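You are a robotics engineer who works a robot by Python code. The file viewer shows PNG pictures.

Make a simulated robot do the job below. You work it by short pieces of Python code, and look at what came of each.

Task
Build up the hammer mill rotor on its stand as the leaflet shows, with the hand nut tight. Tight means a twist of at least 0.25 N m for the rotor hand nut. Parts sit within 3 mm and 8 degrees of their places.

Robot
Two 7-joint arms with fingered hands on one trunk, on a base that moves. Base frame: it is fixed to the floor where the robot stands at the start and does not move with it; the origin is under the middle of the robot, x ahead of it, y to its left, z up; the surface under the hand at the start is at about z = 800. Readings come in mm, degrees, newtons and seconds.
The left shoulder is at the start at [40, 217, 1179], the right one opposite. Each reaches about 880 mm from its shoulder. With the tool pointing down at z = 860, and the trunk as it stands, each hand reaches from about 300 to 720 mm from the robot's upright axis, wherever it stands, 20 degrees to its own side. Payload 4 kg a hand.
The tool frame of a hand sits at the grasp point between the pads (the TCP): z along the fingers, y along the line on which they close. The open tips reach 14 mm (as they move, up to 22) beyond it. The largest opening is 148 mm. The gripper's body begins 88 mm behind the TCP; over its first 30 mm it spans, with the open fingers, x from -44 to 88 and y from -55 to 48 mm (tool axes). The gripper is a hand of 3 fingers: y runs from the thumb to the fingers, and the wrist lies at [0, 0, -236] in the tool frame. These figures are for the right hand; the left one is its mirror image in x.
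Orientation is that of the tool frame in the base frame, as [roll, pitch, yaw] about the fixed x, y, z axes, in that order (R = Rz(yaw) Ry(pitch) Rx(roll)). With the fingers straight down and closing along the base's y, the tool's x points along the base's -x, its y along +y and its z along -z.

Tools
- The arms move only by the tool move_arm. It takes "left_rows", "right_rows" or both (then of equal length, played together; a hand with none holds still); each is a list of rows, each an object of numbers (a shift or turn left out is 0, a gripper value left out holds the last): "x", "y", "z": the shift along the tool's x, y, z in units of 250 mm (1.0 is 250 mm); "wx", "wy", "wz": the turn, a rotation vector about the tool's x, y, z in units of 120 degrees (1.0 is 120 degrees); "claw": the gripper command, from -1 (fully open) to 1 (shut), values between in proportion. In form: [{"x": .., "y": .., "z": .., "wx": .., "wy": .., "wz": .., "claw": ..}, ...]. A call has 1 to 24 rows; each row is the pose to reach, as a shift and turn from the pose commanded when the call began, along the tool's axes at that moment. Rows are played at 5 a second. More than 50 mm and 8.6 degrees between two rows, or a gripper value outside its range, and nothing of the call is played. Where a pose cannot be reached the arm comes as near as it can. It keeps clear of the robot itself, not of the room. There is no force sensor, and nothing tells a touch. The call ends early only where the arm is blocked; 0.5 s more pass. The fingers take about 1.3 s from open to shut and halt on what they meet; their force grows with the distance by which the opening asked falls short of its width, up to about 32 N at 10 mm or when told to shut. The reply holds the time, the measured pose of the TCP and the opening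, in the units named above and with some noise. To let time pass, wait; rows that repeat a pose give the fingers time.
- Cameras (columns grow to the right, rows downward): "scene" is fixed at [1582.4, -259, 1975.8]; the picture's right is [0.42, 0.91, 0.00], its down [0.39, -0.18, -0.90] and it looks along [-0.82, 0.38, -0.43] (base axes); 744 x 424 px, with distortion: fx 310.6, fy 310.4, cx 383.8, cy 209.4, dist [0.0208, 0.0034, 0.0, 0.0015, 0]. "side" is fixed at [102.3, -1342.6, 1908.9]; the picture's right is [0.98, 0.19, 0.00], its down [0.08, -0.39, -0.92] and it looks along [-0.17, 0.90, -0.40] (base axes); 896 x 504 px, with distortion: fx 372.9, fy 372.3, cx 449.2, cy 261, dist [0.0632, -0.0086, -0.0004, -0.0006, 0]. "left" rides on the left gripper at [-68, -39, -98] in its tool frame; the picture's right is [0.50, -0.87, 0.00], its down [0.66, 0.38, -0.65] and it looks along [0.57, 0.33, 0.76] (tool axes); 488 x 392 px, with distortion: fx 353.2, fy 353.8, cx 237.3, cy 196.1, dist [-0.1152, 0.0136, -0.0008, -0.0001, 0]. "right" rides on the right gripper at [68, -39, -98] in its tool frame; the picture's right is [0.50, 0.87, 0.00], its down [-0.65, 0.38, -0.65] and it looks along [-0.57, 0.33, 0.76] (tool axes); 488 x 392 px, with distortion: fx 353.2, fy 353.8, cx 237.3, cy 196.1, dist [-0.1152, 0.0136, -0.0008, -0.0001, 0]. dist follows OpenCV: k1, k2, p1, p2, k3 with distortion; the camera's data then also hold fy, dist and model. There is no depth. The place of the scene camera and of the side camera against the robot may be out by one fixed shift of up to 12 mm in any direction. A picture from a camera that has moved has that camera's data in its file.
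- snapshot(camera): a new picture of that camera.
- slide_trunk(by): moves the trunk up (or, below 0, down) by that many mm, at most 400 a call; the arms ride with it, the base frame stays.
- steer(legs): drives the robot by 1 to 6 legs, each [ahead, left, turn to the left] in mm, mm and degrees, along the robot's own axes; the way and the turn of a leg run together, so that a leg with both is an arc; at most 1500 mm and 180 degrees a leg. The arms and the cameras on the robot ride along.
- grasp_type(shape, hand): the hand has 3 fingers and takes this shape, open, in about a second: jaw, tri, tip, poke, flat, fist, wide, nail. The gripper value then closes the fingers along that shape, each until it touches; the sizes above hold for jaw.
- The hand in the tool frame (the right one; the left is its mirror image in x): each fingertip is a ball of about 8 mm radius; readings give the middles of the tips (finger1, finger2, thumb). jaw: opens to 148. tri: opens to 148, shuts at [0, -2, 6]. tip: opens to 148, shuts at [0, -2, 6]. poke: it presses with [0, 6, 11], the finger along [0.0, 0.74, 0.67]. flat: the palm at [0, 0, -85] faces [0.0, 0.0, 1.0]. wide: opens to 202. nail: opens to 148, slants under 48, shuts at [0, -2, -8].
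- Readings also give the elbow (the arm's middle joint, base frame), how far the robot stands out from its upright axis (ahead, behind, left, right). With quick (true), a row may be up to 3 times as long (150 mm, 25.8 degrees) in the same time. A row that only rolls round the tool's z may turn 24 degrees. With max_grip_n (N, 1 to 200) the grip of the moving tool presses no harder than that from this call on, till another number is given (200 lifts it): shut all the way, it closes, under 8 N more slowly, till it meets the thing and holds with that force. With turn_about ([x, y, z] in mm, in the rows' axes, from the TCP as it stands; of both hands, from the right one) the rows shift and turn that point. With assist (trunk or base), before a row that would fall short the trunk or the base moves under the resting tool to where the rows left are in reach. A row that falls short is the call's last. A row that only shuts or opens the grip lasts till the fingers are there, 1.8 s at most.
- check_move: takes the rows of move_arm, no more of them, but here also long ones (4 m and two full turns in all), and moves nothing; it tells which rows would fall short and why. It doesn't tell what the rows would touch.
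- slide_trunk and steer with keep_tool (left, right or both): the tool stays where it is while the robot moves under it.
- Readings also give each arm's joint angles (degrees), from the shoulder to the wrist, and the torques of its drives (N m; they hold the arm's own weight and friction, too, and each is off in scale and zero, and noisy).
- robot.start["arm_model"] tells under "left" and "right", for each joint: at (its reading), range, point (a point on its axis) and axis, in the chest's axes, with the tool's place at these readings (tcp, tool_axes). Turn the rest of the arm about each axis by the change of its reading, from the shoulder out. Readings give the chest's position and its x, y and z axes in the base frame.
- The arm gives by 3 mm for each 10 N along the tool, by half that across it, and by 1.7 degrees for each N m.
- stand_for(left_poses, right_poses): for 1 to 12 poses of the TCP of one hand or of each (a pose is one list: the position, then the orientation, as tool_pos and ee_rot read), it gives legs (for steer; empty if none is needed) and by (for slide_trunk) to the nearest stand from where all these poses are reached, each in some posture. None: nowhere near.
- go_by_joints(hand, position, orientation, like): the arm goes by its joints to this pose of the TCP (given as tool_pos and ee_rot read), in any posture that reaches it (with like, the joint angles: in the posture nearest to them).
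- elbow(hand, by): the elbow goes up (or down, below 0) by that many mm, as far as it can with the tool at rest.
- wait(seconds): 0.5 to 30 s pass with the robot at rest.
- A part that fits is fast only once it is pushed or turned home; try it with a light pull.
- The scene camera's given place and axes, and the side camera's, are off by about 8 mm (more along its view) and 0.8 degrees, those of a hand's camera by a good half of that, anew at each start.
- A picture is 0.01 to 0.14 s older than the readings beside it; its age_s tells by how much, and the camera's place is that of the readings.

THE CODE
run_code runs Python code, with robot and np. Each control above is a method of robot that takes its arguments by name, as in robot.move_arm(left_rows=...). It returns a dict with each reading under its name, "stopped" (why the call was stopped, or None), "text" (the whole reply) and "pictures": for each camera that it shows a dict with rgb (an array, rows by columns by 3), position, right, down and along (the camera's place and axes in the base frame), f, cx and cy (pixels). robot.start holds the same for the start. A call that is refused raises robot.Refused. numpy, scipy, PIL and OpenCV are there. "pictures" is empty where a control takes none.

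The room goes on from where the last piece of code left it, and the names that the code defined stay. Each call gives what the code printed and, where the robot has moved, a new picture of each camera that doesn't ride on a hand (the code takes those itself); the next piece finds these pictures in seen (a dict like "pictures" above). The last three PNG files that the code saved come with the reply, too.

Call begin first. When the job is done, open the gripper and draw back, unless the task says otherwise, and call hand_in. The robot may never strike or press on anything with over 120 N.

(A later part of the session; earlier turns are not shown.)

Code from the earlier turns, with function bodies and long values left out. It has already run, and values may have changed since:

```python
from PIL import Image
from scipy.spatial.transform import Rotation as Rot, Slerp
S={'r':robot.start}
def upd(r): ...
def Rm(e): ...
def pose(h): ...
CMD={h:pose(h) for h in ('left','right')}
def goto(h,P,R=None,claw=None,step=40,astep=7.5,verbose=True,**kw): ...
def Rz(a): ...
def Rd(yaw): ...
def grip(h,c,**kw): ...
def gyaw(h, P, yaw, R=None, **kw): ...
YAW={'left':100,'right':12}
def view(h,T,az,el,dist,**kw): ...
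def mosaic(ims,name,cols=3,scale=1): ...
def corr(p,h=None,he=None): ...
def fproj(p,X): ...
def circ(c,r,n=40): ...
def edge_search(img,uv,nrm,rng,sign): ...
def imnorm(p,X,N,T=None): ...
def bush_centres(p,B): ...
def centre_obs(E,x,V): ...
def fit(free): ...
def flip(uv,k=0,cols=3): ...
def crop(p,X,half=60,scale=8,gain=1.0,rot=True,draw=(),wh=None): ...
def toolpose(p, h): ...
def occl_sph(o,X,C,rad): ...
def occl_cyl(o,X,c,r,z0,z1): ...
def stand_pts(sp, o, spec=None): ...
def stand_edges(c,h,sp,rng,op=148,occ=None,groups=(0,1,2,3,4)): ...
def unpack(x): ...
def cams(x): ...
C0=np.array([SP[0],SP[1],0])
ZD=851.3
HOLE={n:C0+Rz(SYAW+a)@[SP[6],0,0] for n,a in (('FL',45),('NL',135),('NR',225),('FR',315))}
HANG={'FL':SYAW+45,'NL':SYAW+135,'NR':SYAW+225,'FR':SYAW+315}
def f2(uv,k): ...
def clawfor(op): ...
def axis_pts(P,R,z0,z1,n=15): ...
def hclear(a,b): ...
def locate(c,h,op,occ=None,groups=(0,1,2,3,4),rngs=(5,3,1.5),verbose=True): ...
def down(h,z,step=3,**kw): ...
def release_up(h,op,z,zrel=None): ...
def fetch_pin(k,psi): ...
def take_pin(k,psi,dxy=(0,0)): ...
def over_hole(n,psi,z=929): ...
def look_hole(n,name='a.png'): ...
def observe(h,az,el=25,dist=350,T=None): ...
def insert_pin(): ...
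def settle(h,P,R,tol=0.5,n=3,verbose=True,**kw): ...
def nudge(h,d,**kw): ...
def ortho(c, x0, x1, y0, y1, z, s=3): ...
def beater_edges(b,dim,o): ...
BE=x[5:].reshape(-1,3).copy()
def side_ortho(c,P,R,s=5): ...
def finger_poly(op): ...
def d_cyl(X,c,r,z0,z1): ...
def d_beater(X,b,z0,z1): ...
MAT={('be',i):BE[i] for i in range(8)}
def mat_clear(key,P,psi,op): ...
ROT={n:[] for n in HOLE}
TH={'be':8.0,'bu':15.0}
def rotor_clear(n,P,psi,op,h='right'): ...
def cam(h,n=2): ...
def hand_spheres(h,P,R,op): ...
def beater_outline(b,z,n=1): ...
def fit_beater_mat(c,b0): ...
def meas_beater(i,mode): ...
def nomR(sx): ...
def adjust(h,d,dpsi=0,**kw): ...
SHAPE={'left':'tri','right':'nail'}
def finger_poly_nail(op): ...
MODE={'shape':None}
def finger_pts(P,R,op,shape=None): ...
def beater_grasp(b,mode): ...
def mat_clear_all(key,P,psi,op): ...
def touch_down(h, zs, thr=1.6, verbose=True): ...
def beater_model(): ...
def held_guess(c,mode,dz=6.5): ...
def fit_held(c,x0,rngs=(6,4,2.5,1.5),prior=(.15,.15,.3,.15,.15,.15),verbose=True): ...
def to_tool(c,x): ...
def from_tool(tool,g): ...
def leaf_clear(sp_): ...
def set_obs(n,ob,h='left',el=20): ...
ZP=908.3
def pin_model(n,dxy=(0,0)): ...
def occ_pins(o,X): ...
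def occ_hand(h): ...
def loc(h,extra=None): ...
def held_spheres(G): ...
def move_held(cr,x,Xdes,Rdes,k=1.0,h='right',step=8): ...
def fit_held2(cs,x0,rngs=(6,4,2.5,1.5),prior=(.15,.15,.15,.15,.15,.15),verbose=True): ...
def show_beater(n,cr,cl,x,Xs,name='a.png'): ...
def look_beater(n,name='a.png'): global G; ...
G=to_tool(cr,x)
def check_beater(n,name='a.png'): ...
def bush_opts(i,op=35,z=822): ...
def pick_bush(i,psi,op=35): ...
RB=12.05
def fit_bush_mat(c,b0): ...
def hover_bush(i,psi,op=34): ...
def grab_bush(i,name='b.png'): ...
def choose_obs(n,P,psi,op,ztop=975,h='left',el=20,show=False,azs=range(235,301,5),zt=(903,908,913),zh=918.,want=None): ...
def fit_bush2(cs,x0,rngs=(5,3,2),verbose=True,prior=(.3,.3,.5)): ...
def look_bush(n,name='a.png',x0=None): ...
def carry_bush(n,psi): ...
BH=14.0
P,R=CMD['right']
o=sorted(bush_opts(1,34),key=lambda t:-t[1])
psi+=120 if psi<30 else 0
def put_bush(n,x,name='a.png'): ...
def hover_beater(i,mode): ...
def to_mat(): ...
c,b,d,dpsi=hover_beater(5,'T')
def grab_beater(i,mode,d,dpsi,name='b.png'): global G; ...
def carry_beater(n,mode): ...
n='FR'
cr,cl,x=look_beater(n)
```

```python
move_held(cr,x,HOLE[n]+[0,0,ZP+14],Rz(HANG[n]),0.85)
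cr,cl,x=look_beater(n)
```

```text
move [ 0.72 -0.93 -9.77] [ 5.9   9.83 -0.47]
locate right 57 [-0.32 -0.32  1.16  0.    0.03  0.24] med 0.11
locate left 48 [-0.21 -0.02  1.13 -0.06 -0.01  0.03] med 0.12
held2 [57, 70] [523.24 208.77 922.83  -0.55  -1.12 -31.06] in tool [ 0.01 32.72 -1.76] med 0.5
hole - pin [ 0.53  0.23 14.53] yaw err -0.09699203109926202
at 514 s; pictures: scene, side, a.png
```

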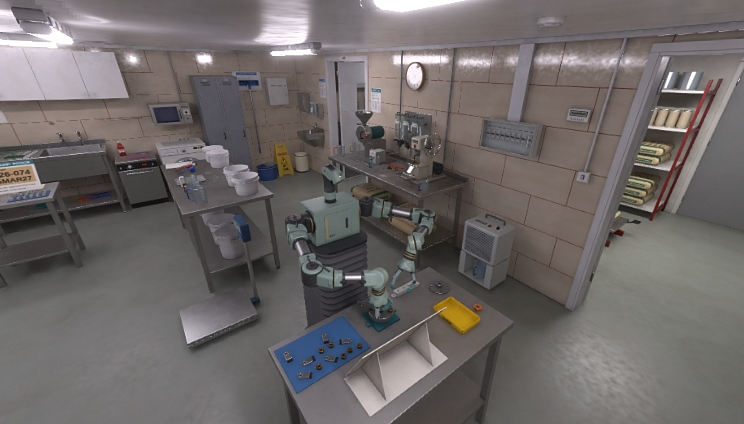

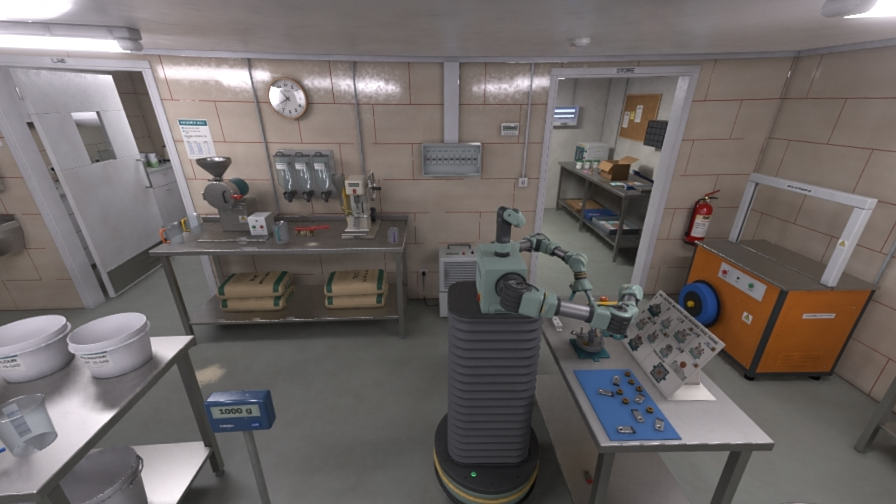

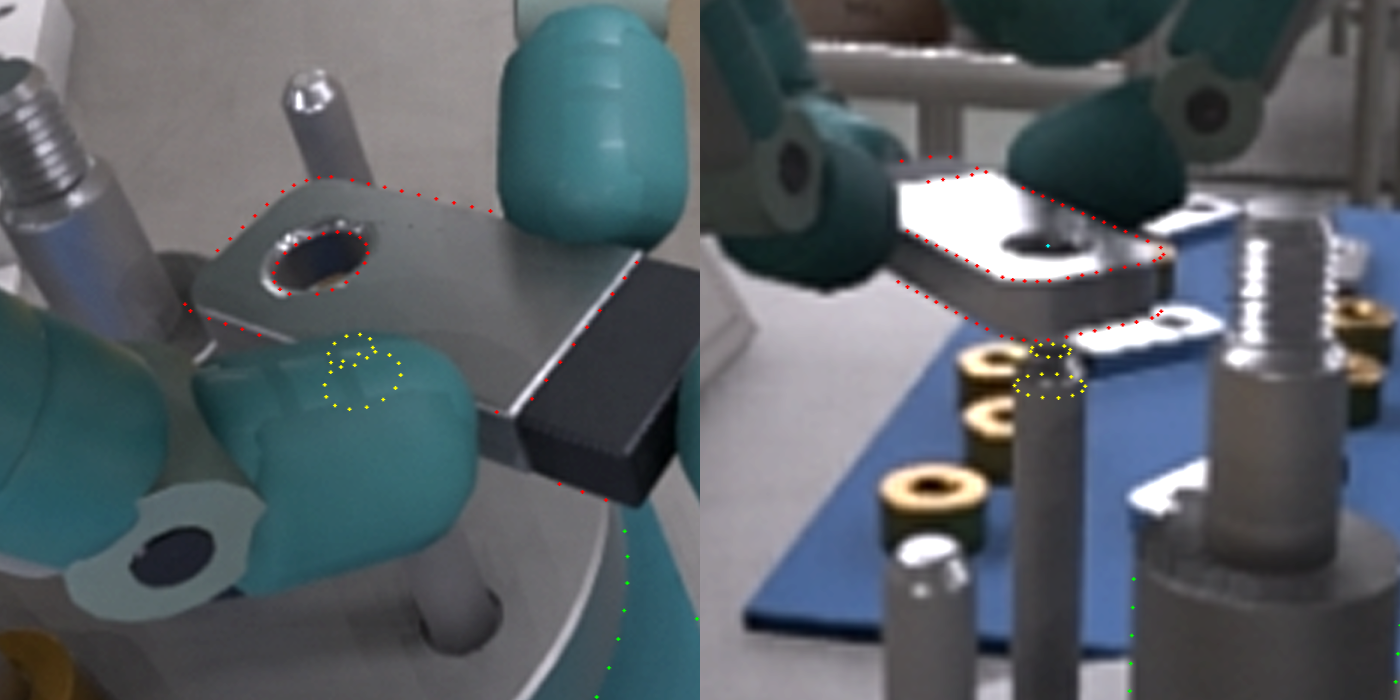

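```python
def put_beater(n,cr,x):
    adjust('right',(HOLE[n]-x[:3])*[0.8,0.8,0])
    g0=G[0].copy(); seat=ZD+sum(TH[k] for k in ROT[n])+8+0.4*len(ROT[n])
    z0=CMD['right'][0][2]; dz=x[2]-(ZP-2)
    for k in (0.4,0.7,1.0): down('right',z0-dz*k)
    cr,cl,x=look_beater(n,'a.png')
    if np.linalg.norm(G[0]-g0)>3.5 or x[2]>ZP+1.5 or np.linalg.norm((x[:3]-HOLE[n])[:2])>3: raise RuntimeError('not threaded')
    z0=CMD['right'][0][2]; dz=x[2]-(seat+6)
    if dz>3:
        m=int(np.ceil(dz/14))
        for k in range(1,m+1):
            e=down('right',z0-dz*k/m,step=4)
            if e[2]>3.5: raise RuntimeError('blocked')
        cr,cl,x=look_beater(n,'b.png')
    ye=(x[5]-HANG[n]+180)%360-180
    if np.linalg.norm(G[0]-g0)>4.5 or abs(ye)>5 or x[2]>seat+11: raise RuntimeError('shifted')
    if abs(ye)>1.5:
        xx=x.copy(); move_held(cr,x,x[:3],Rz(-ye*0.8)@Rm(x[3:]),0)
    z0=CMD['right'][0][2]; dz=x[2]-(seat+0.5)
    for k in (0.6,1.0): down('right',z0-dz*k)
    r=grip('right',clawfor(46))
    goto('right',CMD['right'][0]+[0,0,20],step=4,verbose=False); upd(robot.wait(seconds=0.5))
    ROT[n].append('be'); x=check_beater(n,'c.png')
    P,R=CMD['right']; goto('right',[P[0],P[1],975],step=15,verbose=False); gyaw('right',[P[0],P[1],980],YAW['right'],verbose=False)
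    return x
x=put_beater(n,cr,x)
```

```text
z 909.6134036976355 err [-0.39  1.16 -0.11] [0.06 0.01 0.02] tq [18.21, -0.75, 5.73, -0.04] open 25.3
z 904.6544873932377 err [-0.79  0.16 -0.25] [0.06 0.01 0.12] tq [18.3, -0.24, 6.27, 0.43] open 25.3
z 899.6955710888398 err [ 0.91 -0.14 -1.1 ] [0.06 0.01 0.12] tq [18.46, 0.21, 6.18, 1.29] open 25.4
locate right 58 [-1.11  1.28  0.76 -0.13  0.13  0.17] med 0.15
locate left 49 [-0.08 -0.11  1.18 -0.05 -0.03  0.08] med 0.13
held2 [48, 69] [523.35 208.91 904.96   0.16  -2.3  -31.97] in tool [-0.64 31.92 -1.3 ] med 0.41
hole - pin [ 0.64  0.37 -3.34] yaw err -1.0127986533653939
z 886.4758476949326 err [-0.69  0.56 -2.08] [ 0.14 -0.04  0.02] tq [18.23, -0.78, 5.8, 1.12] open 25.4
z 873.2561243010252 err [ 1.01  0.86 -0.36] [0.06 0.01 0.12] tq [18.3, -0.27, 6.36, 0.39] open 25.0
z 860.036400907118 err [ 1.21  1.26 -1.64] [0.06 0.01 0.12] tq [18.62, 0.1, 6.26, 0.87] open 24.9
locate right 64 [-0.46 -1.44  2.26 -0.2   0.09  0.09] med 0.14
locate left 47 [-0.21 -0.03  1.2  -0.07 -0.03  0.08] med 0.21
held2 [46, 28] [522.77 209.07 865.34  -2.59  -2.67 -32.85] in tool [ 0.13 32.23 -1.31] med 0.57
hole - pin [  0.07   0.53 -42.96] yaw err -1.8885246542912455
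move [0.42 0.71 0.  ] [-0.    0.    1.51]
z 856.7139570771448 err [ 0.29  1.15 -1.11] [-0.08 -0.03  0.11] tq [18.7, -1.42, 6.39, 0.78] open 24.7
z 854.4989945238292 err [-0.11  0.55 -1.4 ] [-0.08 -0.03  0.11] tq [18.77, -0.54, 5.94, 1.19] open 24.8
locate right 67 [-1.09 -0.29  2.45 -0.12  0.19  0.07] med 0.16
locate left 48 [-0.19 -0.18  1.09 -0.06 -0.02  0.1 ] med 0.18
held2 [39, 23] [523.27 210.45 859.69  -2.34   4.49 326.79] in tool [-0.51 28.35 18.86] med 0.38
top z 859.6899175271005 nominal 859.3
hole - pin [  0.56   1.91 -48.61] yaw err -2.2502010669632
at 531 s; pictures: scene, side, a.png, b.png, c.png
```

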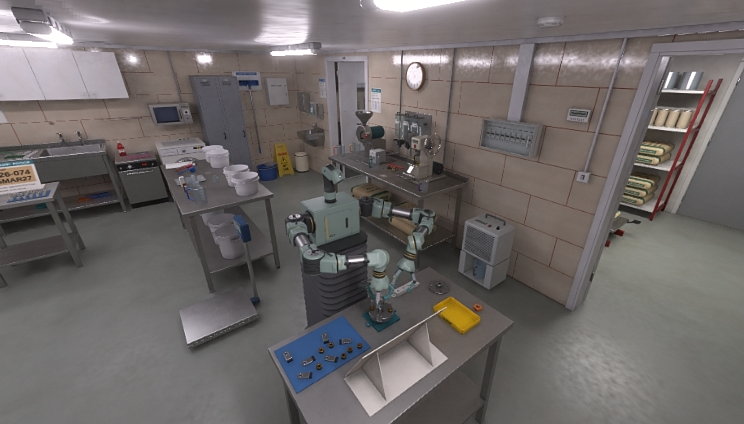

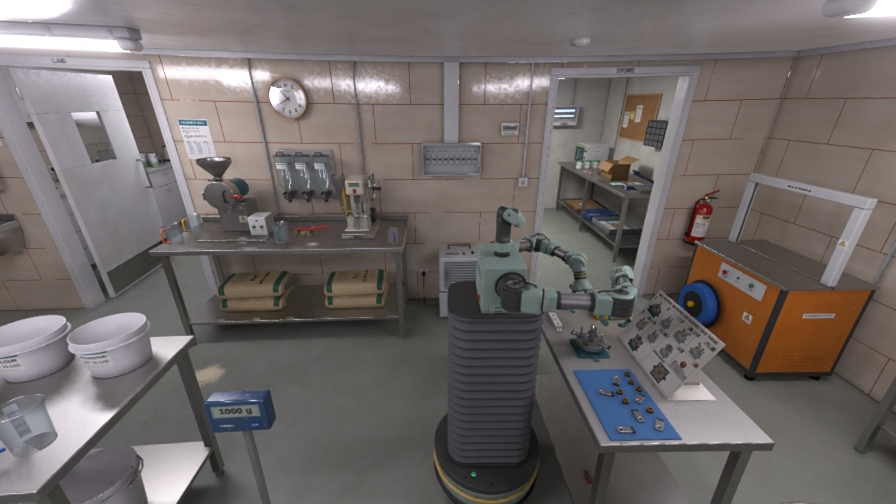

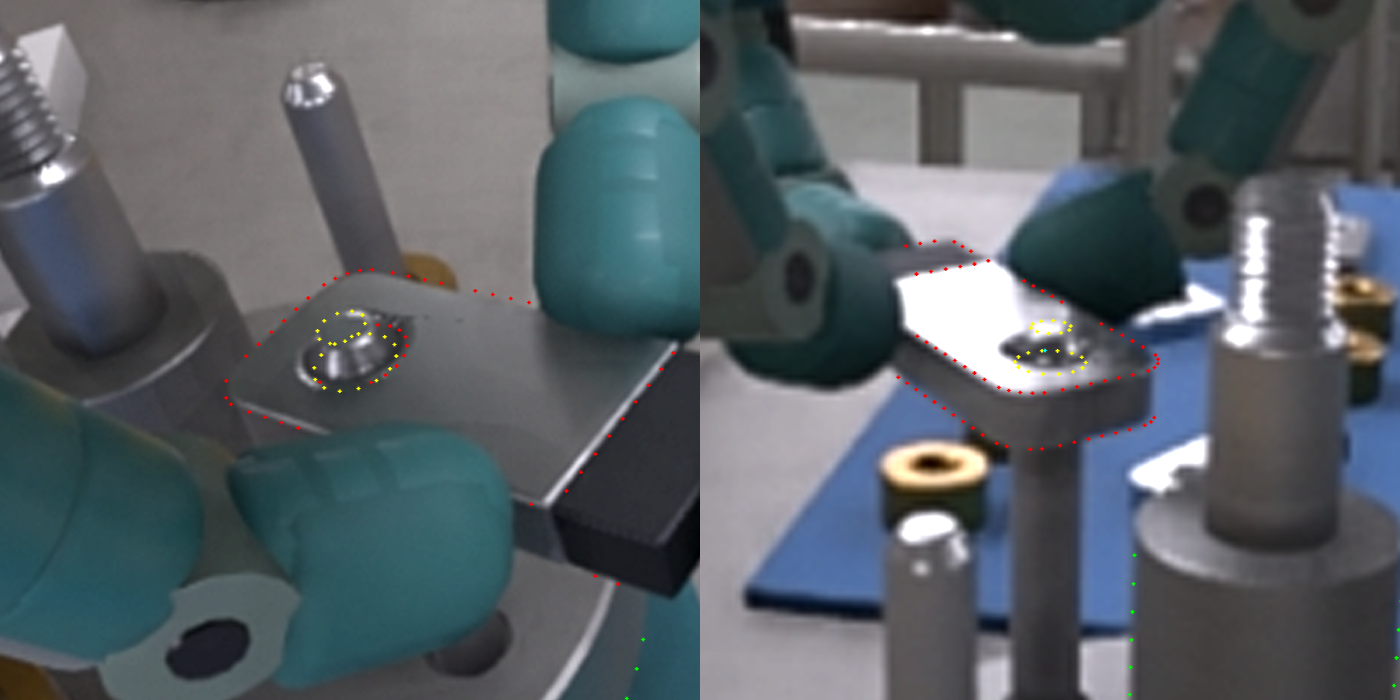

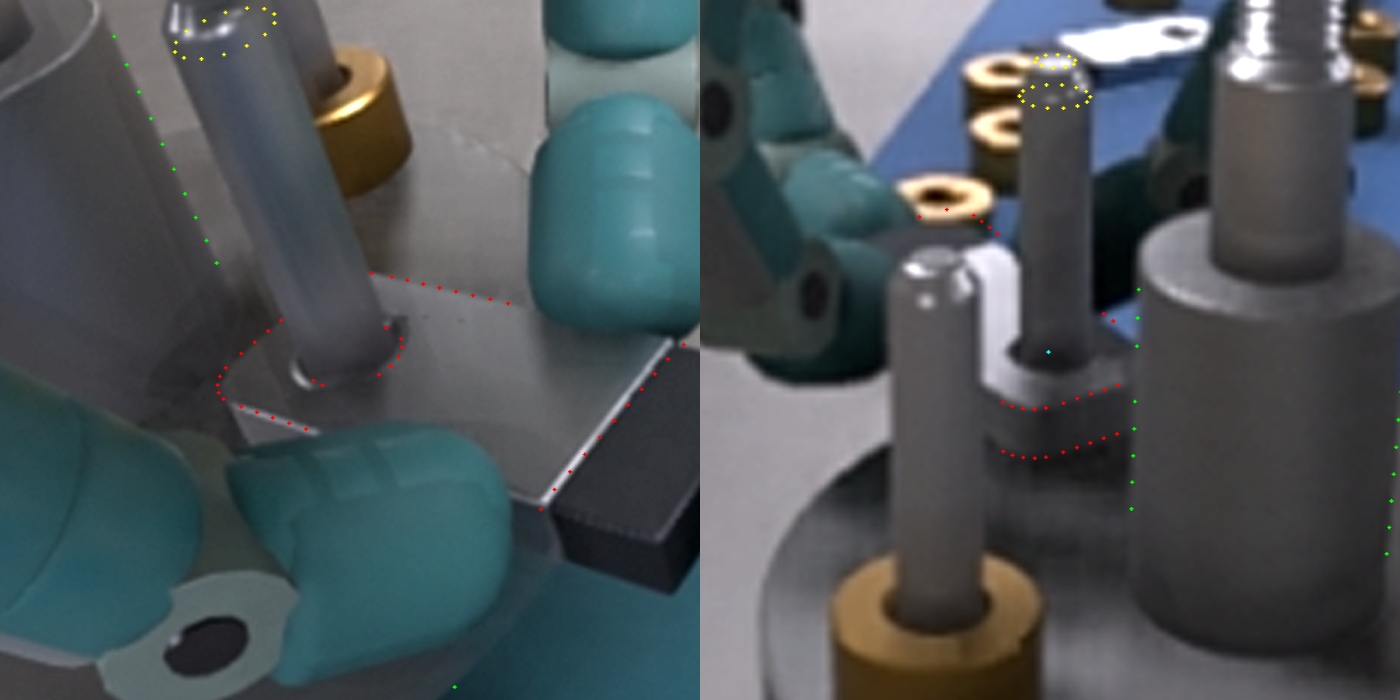

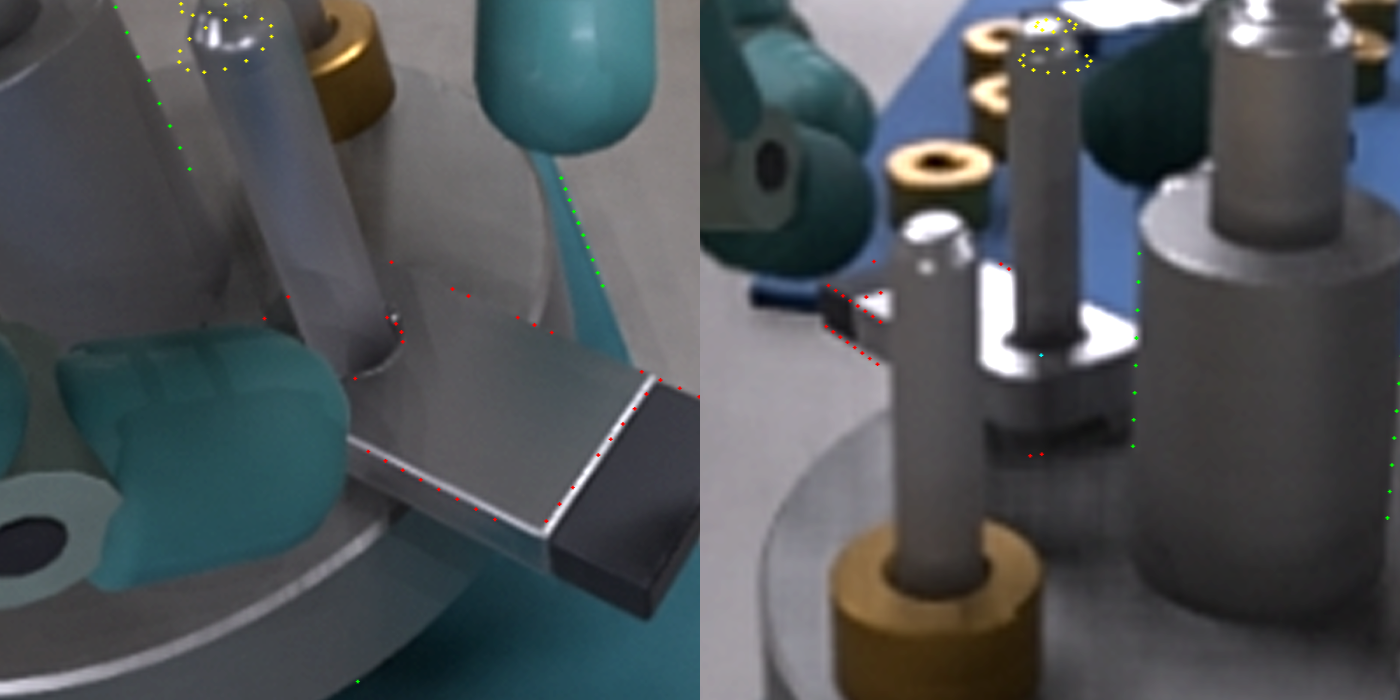

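```python
def best_psi(i,near):
    MODE['shape']='tri'; o=sorted(bush_opts(i,34),key=lambda t:-min(t[1],9)); print(o[:3])
    return min([o[0][0]+k*120 for k in (0,1,2) if o[0][0]+k*120<262],key=lambda p:abs(p-near))
def get_bush(i,n,psi):
    to_mat(); hover_bush(i,best_psi(i,psi)); grab_bush(i)
    print('room',[(float(a),b) for a,b in rotor_clear(n,HOLE[n]+[0,0,ZD+sum(TH[k] for k in ROT[n])+16],psi,31)])
    carry_bush(n,psi); return look_bush(n)
n='NL'; cr,cl,x=get_bush(4,n,-1)
```

```text
[(100, 6.6), (95, 4.9), (105, 4.5)]
right at [557.1 -48.7 854.9] [179.9   0.  -79.9] err [-0.5   1.97 -1.1 ] [-0.02  0.1   0.1 ] open 33.0 q [  82.   47. -103.  100. -124.   86.   32.]
bush fit 48 [ 1.08 -0.2 ] med 0.2
shift [ 0.86 -0.7   0.  ]
z 835 err [ 1.64  1.17 -1.6 ] [0.08 0.12 0.  ] tq [14.11, 1.0, 5.93, -0.16] open 33.0
z 826 err [ 0.44  0.27 -0.8 ] [-0.02  0.1   0.  ] tq [14.31, 1.14, 5.95, 0.45] open 33.0
z 821.5 err [0.44 1.07 0.  ] [0.1  0.02 0.  ] tq [13.71, 0.2, 5.92, 0.38] open 33.0
15.9 [[15.7, 10.1, 6.9], [-17.0, 8.4, 6.5], [0.3, -17.2, 7.0]]
z 836 err [ 0.94  1.57 -0.8 ] [-0.02  0.1  -0.1 ] tq [15.38, 0.99, 6.54, 0.52] open 19.1
[[14.5, 9.5, 5.7], [-15.6, 8.8, 4.8], [0.0, -15.6, 6.1]]
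room [(6.9, 'pinFL'), (7.0, 'pinNR'), (14.4, 'shaft')]
[(221, 290, 280, 0, 40, 251), (222, 285, 280, 0, 41, 238), (223, 280, 280, 0, 41, 225), (225, 275, 280, 0, 40, 211)]
left at [390.9 395.5 953.1] [164.2 -25.  -36.2] err [-1.87  0.83 -0.33] [-0.14  0.09  0.24] open 89.7 q [  77.   64.  -86.  121. -105.   70.   71.]
right at [441.  257.1 931.9] [179.9   0.2 179.1] err [-1.76  0.6  -1.1 ] [ 0.1 -0.2  0.1] open 18.2 q [  78.    6.  -85.   96. -141.  117.  153.]
locate right 14 [ 0.38  0.14  0.01 -0.    0.05  0.01] med 0.07
locate left 74 [-1.27  0.16  0.29  0.05 -0.02  0.08] med 0.24
bush2 [26, 26] [441.43 257.96 931.74] in tool [ 0.25  0.32 -0.48] med 0.8
bush - pin [-1.34  1.46 23.44]
at 553 s; pictures: scene, side, b.png, a.png
```

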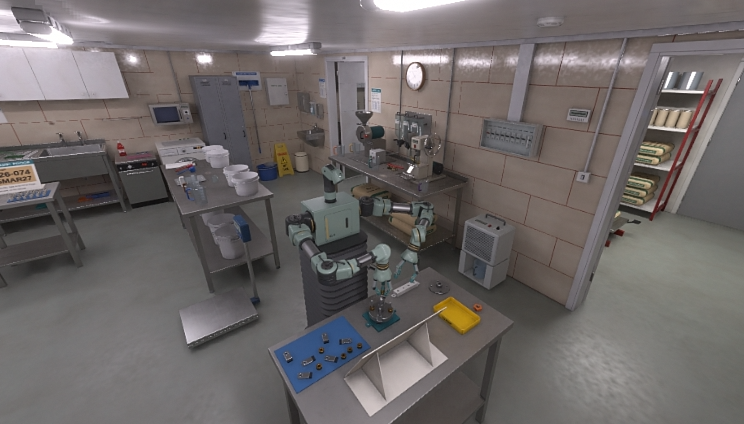

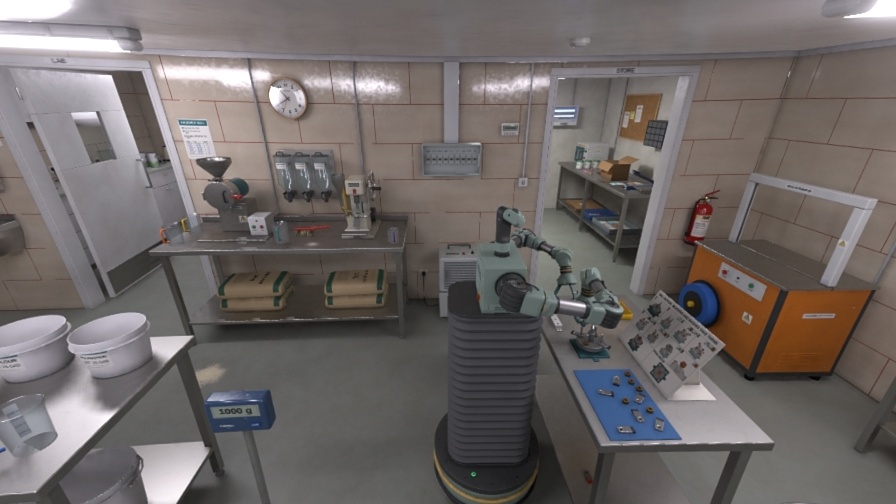

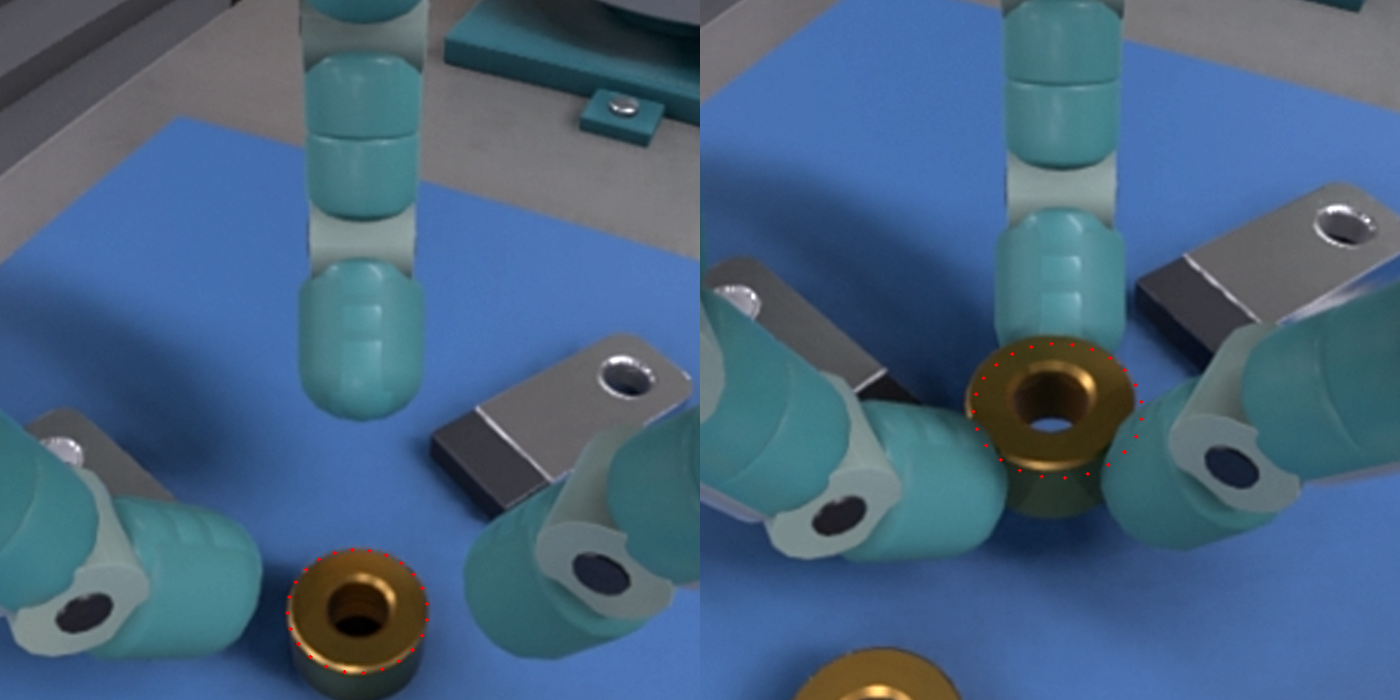

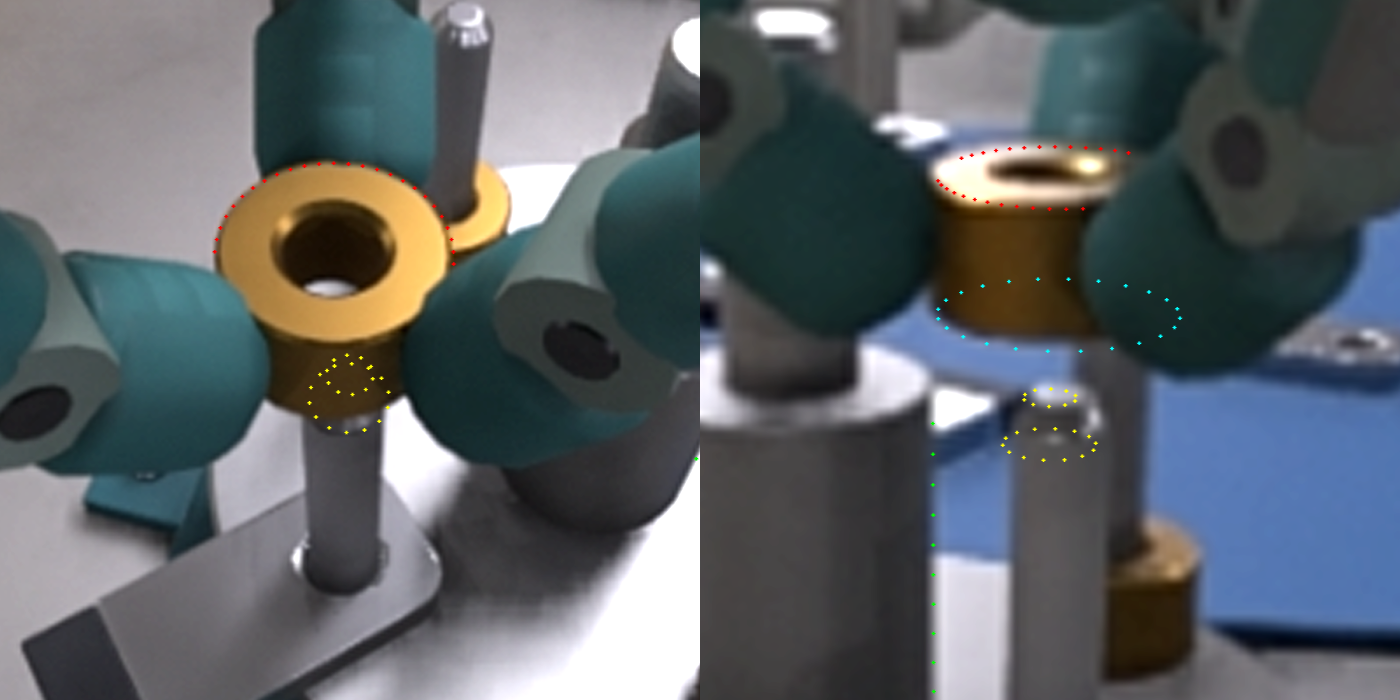

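```python
put_bush(n,x+[0.6,-0.3,0],'c.png')
n='FR'; cr,cl,x=get_bush(6,n,179)
```

```text
z 923.2609227864546 err [-0.35  0.23 -0.66] [-0.  -0.1  0.2] tq [16.47, -1.16, 6.51, 2.12] open 18.7
z 918.2609227864546 err [-0.65  0.53 -0.06] [-0.  -0.1  0.2] tq [15.89, -0.95, 6.54, 1.42] open 18.7
z 913.2609227864546 err [-1.55  0.53  0.44] [-0.  -0.1  0.2] tq [16.17, -2.19, 5.65, 1.56] open 19.1
z 907.2609227864546 err [-0.55  1.23  0.04] [-0.  -0.1  0.2] tq [16.04, -1.34, 6.6, 1.3] open 19.3
z 898.2609227864546 err [0.35 1.63 0.14] [-0.  -0.1  0.2] tq [16.11, -1.76, 6.31, 1.51] open 19.8
z 889.2609227864546 err [-0.25  1.03  0.64] [-0.  -0.1  0.2] tq [15.92, -2.27, 5.96, 1.32] open 19.7
z 880.2609227864546 err [-0.65 -0.47  0.44] [-0.  -0.1  0.2] tq [15.43, -1.15, 6.09, 1.28] open 19.7
z 877.5609227864545 err [ 0.15  0.23 -0.46] [-0.  -0.1  0.2] tq [15.56, -1.69, 6.42, 1.34] open 19.7
z 875.3609227864545 err [-0.45  1.63 -1.66] [-0.  -0.1  0.2] tq [15.85, -1.36, 5.79, 2.14] open 19.7
locate left 70 [-1.43  0.24  0.74  0.07  0.02 -0.04] med 0.24
[(100, 7.2), (105, 6.5), (95, 4.9)]
right at [616.3  23.  854.9] [-180.     0.2   40.1] err [-0.48  2.36 -1.1 ] [-0.13  0.15  0.1 ] open 33.7 q [  88.   32. -112.   81. -110.   79.  -91.]
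bush fit 45 [-0.31  0.48] med 0.15
shift [ 0.14 -1.69  0.  ]
z 835 err [-0.22 -0.45 -1.6 ] [-0.13  0.15  0.1 ] tq [16.78, -0.34, 5.84, -1.04] open 33.7
z 826 err [-1.12 -0.15 -1.1 ] [-0.13  0.15  0.1 ] tq [17.47, -0.04, 5.51, -0.8] open 33.7
z 821.5 err [-0.32  0.85 -0.1 ] [-0.13  0.15  0.1 ] tq [17.12, -0.03, 5.16, -0.3] open 33.7
19.4 [[14.0, 8.2, 5.6], [-15.8, 8.9, 6.2], [-0.3, -16.7, 6.4]]
z 836 err [ 0.48  0.45 -1.5 ] [-0.13  0.15  0.1 ] tq [18.79, 0.87, 5.89, -0.22] open 19.8
[[14.0, 8.2, 5.6], [-15.8, 8.9, 6.2], [0.5, -16.8, 4.5]]
room [(6.9, 'pinNR'), (7.0, 'pinFL'), (14.4, 'shaft')]
[(300, 295, 280, 2, 37, 188), (315, 300, 295, 2, 54, 210), (316, 290, 295, 2, 47, 182), (336, 250, 295, 2, 40, 70)]
left at [457.8 342.7 953. ] [164.4 -25.1 -31.4] err [-3.06  0.87 -0.43] [-0.05 -0.1   0.12] open 89.7 q [  78.   51.  -85.  114. -111.   71.   84.]
right at [523.  208.9 931.5] [-179.9   -0.1   -0.9] err [ 0.29  0.36 -1.5 ] [ 0.1 -0.1  0.1] open 19.4 q [  93.   12. -105.   88. -114.   91.  -28.]
locate right 24 [ 0.15  0.14 -0.19  0.02 -0.03 -0.04] med 0.08
locate left 49 [-0.27 -0.04  0.03 -0.01  0.03 -0.  ] med 0.16
bush2 [27, 24] [523.84 209.42 931.93] in tool [ 0.34 -1.6  -0.67] med 0.47
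bush - pin [ 1.13  0.88 23.63]
at 590 s; pictures: scene, side, c.png, b.png, a.png
```

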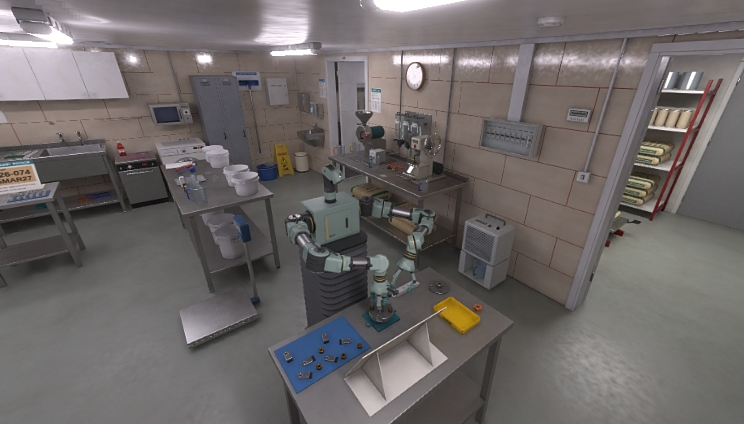

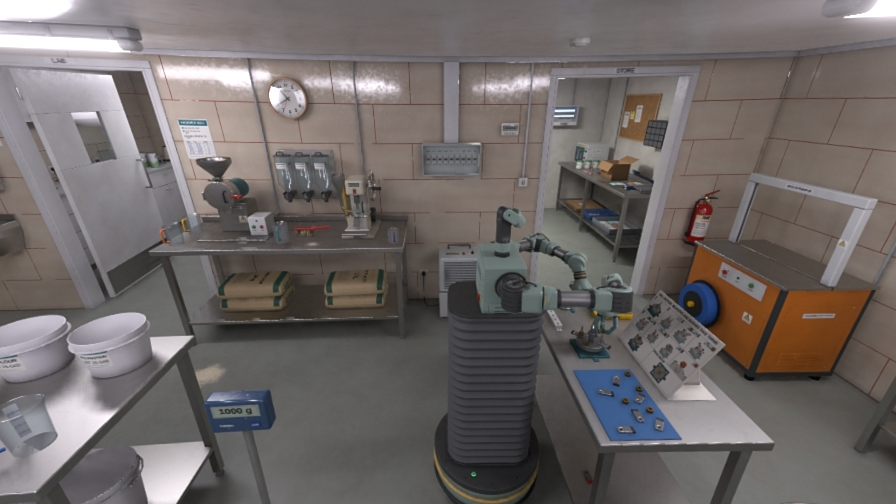

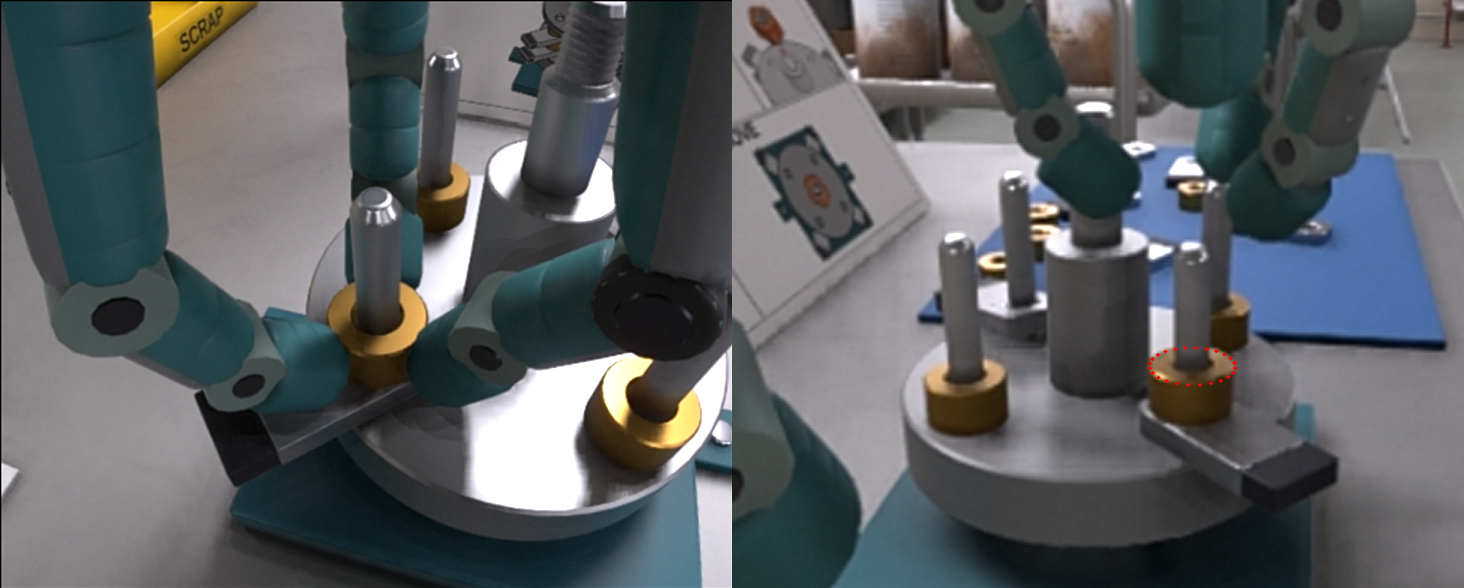

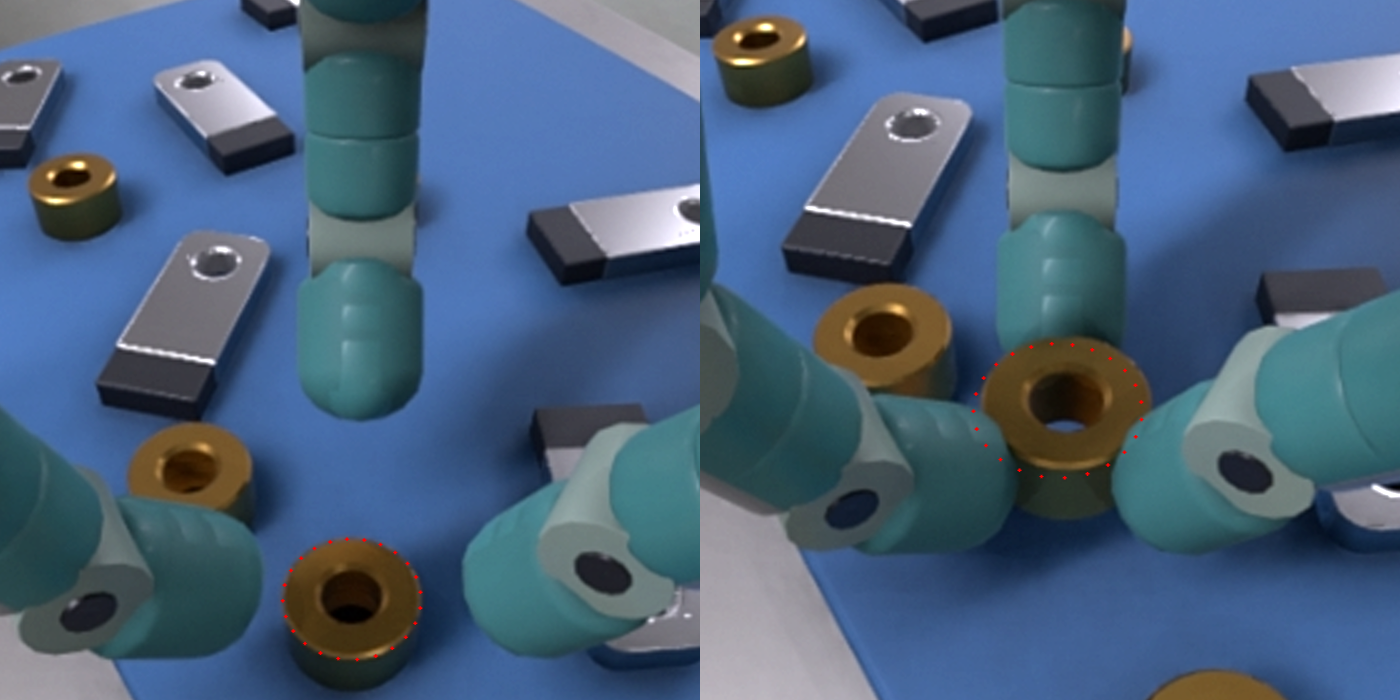

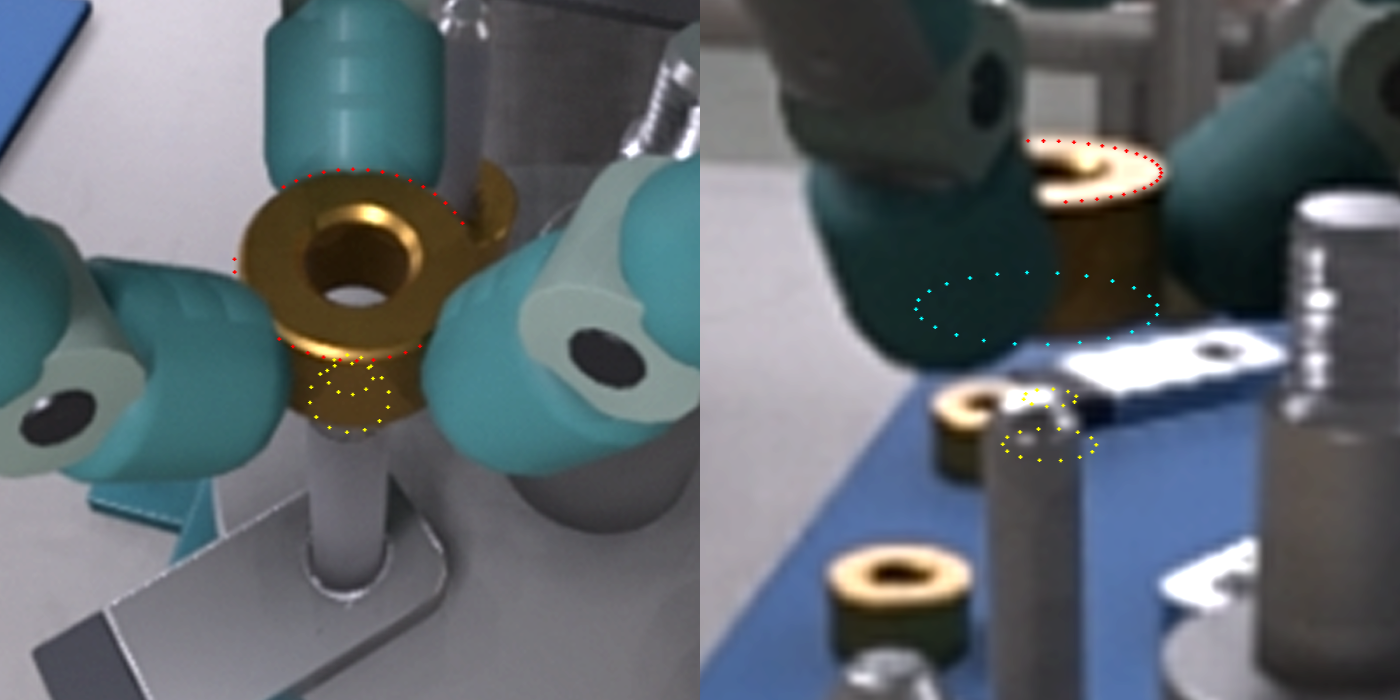

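```python
def put_bush(n,x,tip=(0,0),name='c.png'):
    # x: bush top centre as seen; tip: offset of the pin's tip from its axis
    P0=CMD['right'][0].copy(); base=P0+(HOLE[n]-x)*[1,1,0]; tip=np.r_[tip,0]
    goto('right',base+tip,verbose=False)
    off=P0[2]-x[2]; seat=ZD+sum(TH[k] for k in ROT[n])+BH; zs=[z for z in (922,917,912,906,897,888,879,872) if z>seat+4]+[seat+3,seat+0.6]
    for z in zs:
        f=np.clip((z-7-845)/(905-845),0,1)*(1 if z>910 else 0.7); P=base+tip*f; P[2]=z+off
        r=goto('right',P,step=4,verbose=False); e=pose('right')[0]-P; print(round(z,1),e,r['right_joint torques'][0],end=' | ')
        if e[2]>3.2 and z>seat+4: raise RuntimeError('blocked')
    im0=crop(cam('right',1),[244,196],wh=(244,196),scale=1.5,gain=1.3)
    grip('right',clawfor(31)); goto('right',CMD['right'][0]+[0,0,16],step=4,verbose=False); P=CMD['right'][0]; goto('right',[P[0],P[1],940],step=8,verbose=False)
    ROT[n].append('bu'); upd(robot.wait(seconds=0.5)); cl=loc('left')
    mosaic([im0,crop(cl,C0+[0,0,880],wh=(122,98),scale=3,gain=1.3,draw=[(circ(HOLE[n]+[0,0,seat],RB,24)[0],(255,0,0))])],name,2)
    goto('right',[P[0],P[1],980],step=25,verbose=False)
put_bush(n,x+[-0.3,0.3,0],tip=(1.4,0.4))
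to_mat()
c,b,d,dpsi=hover_beater(4,'T')
Image.fromarray(crop(c,[244,196],wh=(244,196),scale=2,gain=1.3,draw=[(beater_outline(b,813),(255,0,0))])).save('b.png')
```

```text
922 [ 1.02  0.34 -0.17] 17.32 | 917 [-0.48  0.44 -0.67] 17.54 | 912 [-1.28  1.84 -0.27] 17.29 | 906 [ 0.14 -0.02 -0.97] 17.7 | 897 [ 0.89  0.63 -0.37] 17.48 | 888 [-0.07  1.57 -1.07] 18.1 | 879 [ 1.08  1.91 -0.17] 17.8 | 876.3 [ 0.53  2.42 -1.17] 17.4 | 873.9 [-0.14  0.73 -0.07] 16.98 | locate left 48 [-0.17  0.16 -0.29  0.01  0.02  0.  ] med 0.15
room []
right at [ 551.9 -237.7  839.6] [179.9  -0.1 -77.2] err [ 0.54  1.19 -0.4 ] [-0.12  0.08  0.27] open 47.7 q [  82.   68. -108.   95. -118.   77.    6.]
beater fit 24 [0.44 2.34 0.8 ] med 0.36
shift [-0.22  1.23  0.  ] turn 0.6901659301011023
at 612 s; pictures: scene, side, c.png, b.png
```

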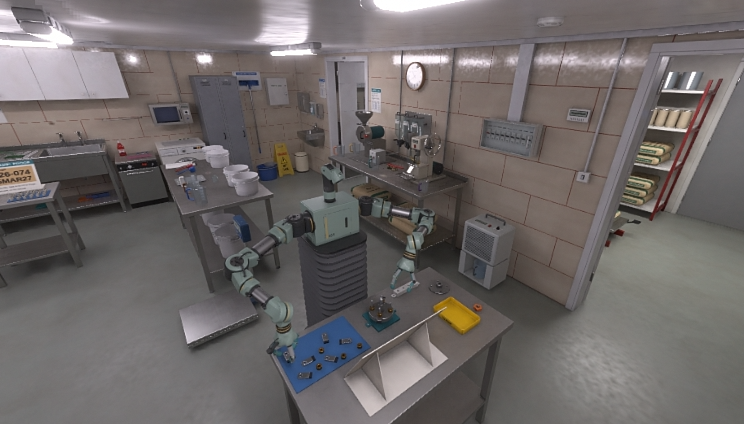

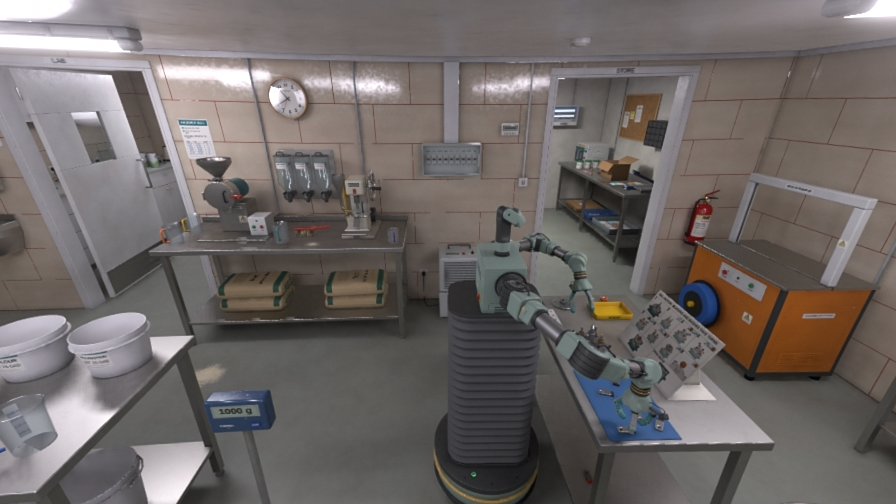

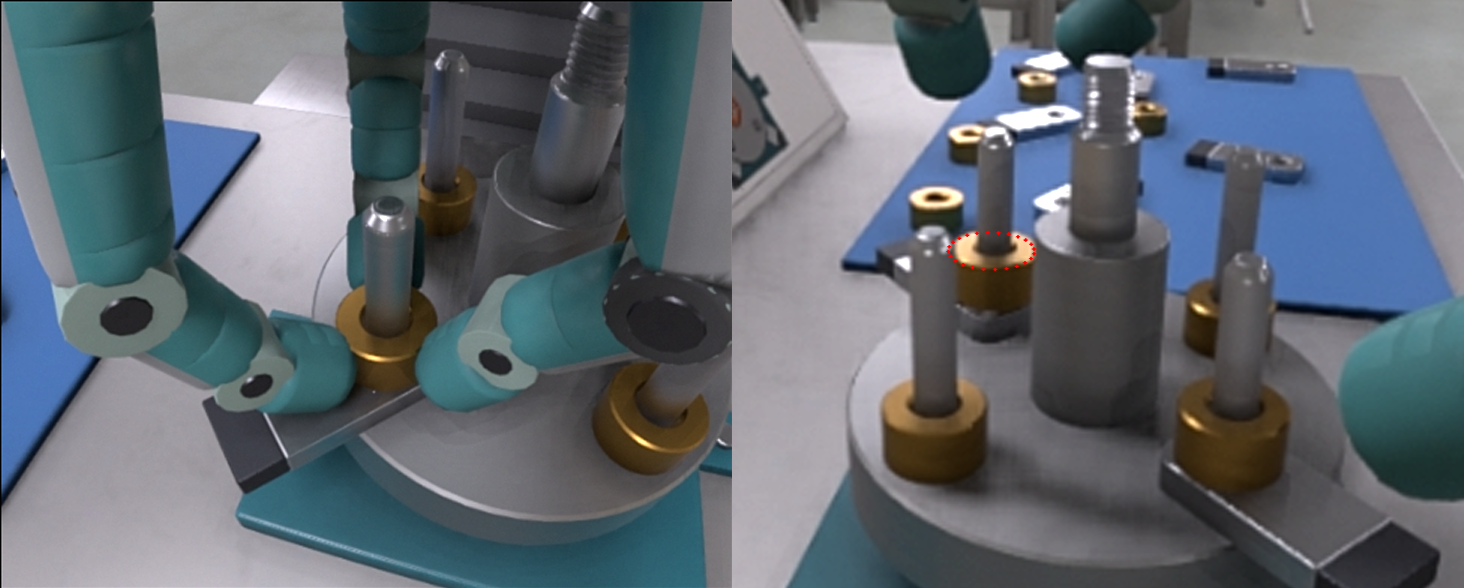

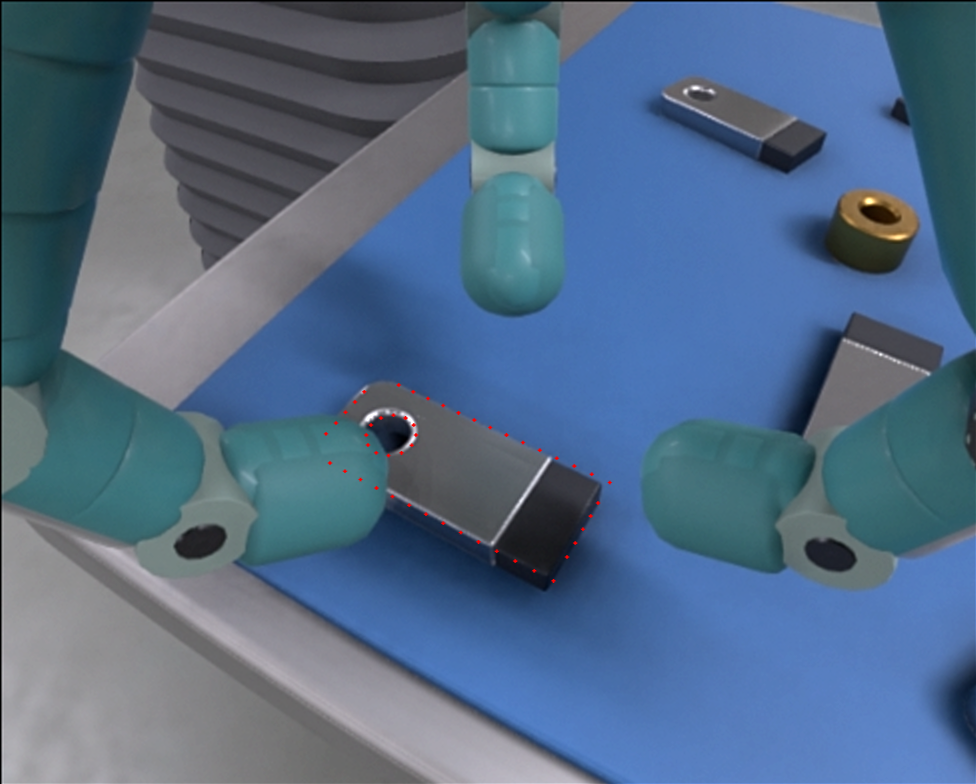

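```python
def grab_beater(i,mode,d,dpsi,name='b.png',force=7):
    global G
    if np.linalg.norm(d)>6 or abs(dpsi)>5: raise RuntimeError('beater not as expected')
    adjust('right',d,dpsi)
    touch_down('right',(818,810,806.5,804.0))
    r=grip('right',1,max_grip_n=force); print(r['right_opening'],r['right_fingertips'])
    c1=cam('right'); x,X=fit_held(c1,held_guess(c1,mode,7.5)); g=to_tool(c1,x)
    down('right',819,step=5); upd(robot.wait(seconds=1.0)); print(S['r']['right_opening'],S['r']['right_fingertips'])
    c2=cam('right'); x0=from_tool(c2['tool'],g); x0[2]-=3; x0[4]-=4; x,X2=fit_held(c2,x0,rngs=(8,5,3,1.5),prior=(.3,.3,.5,.15,.12,.15)); G=to_tool(c2,x)
    mosaic([crop(c1,[237,180],140,2.5,1.3,draw=[(X,(255,0,0))]),crop(c2,[237,180],140,2.5,1.3,draw=[(X2,(255,0,0))])],name,2)
    if S['r']['right_opening']<22 or abs(x[3])>12 or abs(x[4])>14: raise RuntimeError('poor grip')
    del MAT['be',i]
grab_beater(4,'T',d,dpsi,force=5)
```

```text
z 818 ez -0.4 [11.39, 1.84, 5.95, -0.61]
z 810 ez 0.0 [10.8, 1.93, 5.84, -0.41]
z 806.5 ez -0.3 [10.9, 2.57, 4.81, 0.2]
z 804.0 ez 1.8 [9.01, 1.31, 4.34, 0.17]
32.4 [[19.8, 12.2, -8.0], [-19.7, 12.5, -8.0], [0.0, -23.6, -8.6]]
held 75 [ 521.23 -243.28  812.11   -2.01    0.95   13.84] in tool [-1.03 32.66 -7.71] med 0.4
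z 819 err [ 0.76  2.46 -1.9 ] [-0.12  0.07  0.08] tq [12.04, 3.3, 6.05, 0.27] open 26.8
26.6 [[19.2, 10.1, -8.1], [-18.9, 9.8, -8.2], [-0.3, -21.3, -9.7]]
held 69 [ 519.69 -243.1   822.39   -0.65   -1.02   14.15] in tool [-1.75 33.38 -5.35] med 0.42
at 619 s; pictures: scene, side, b.png
```

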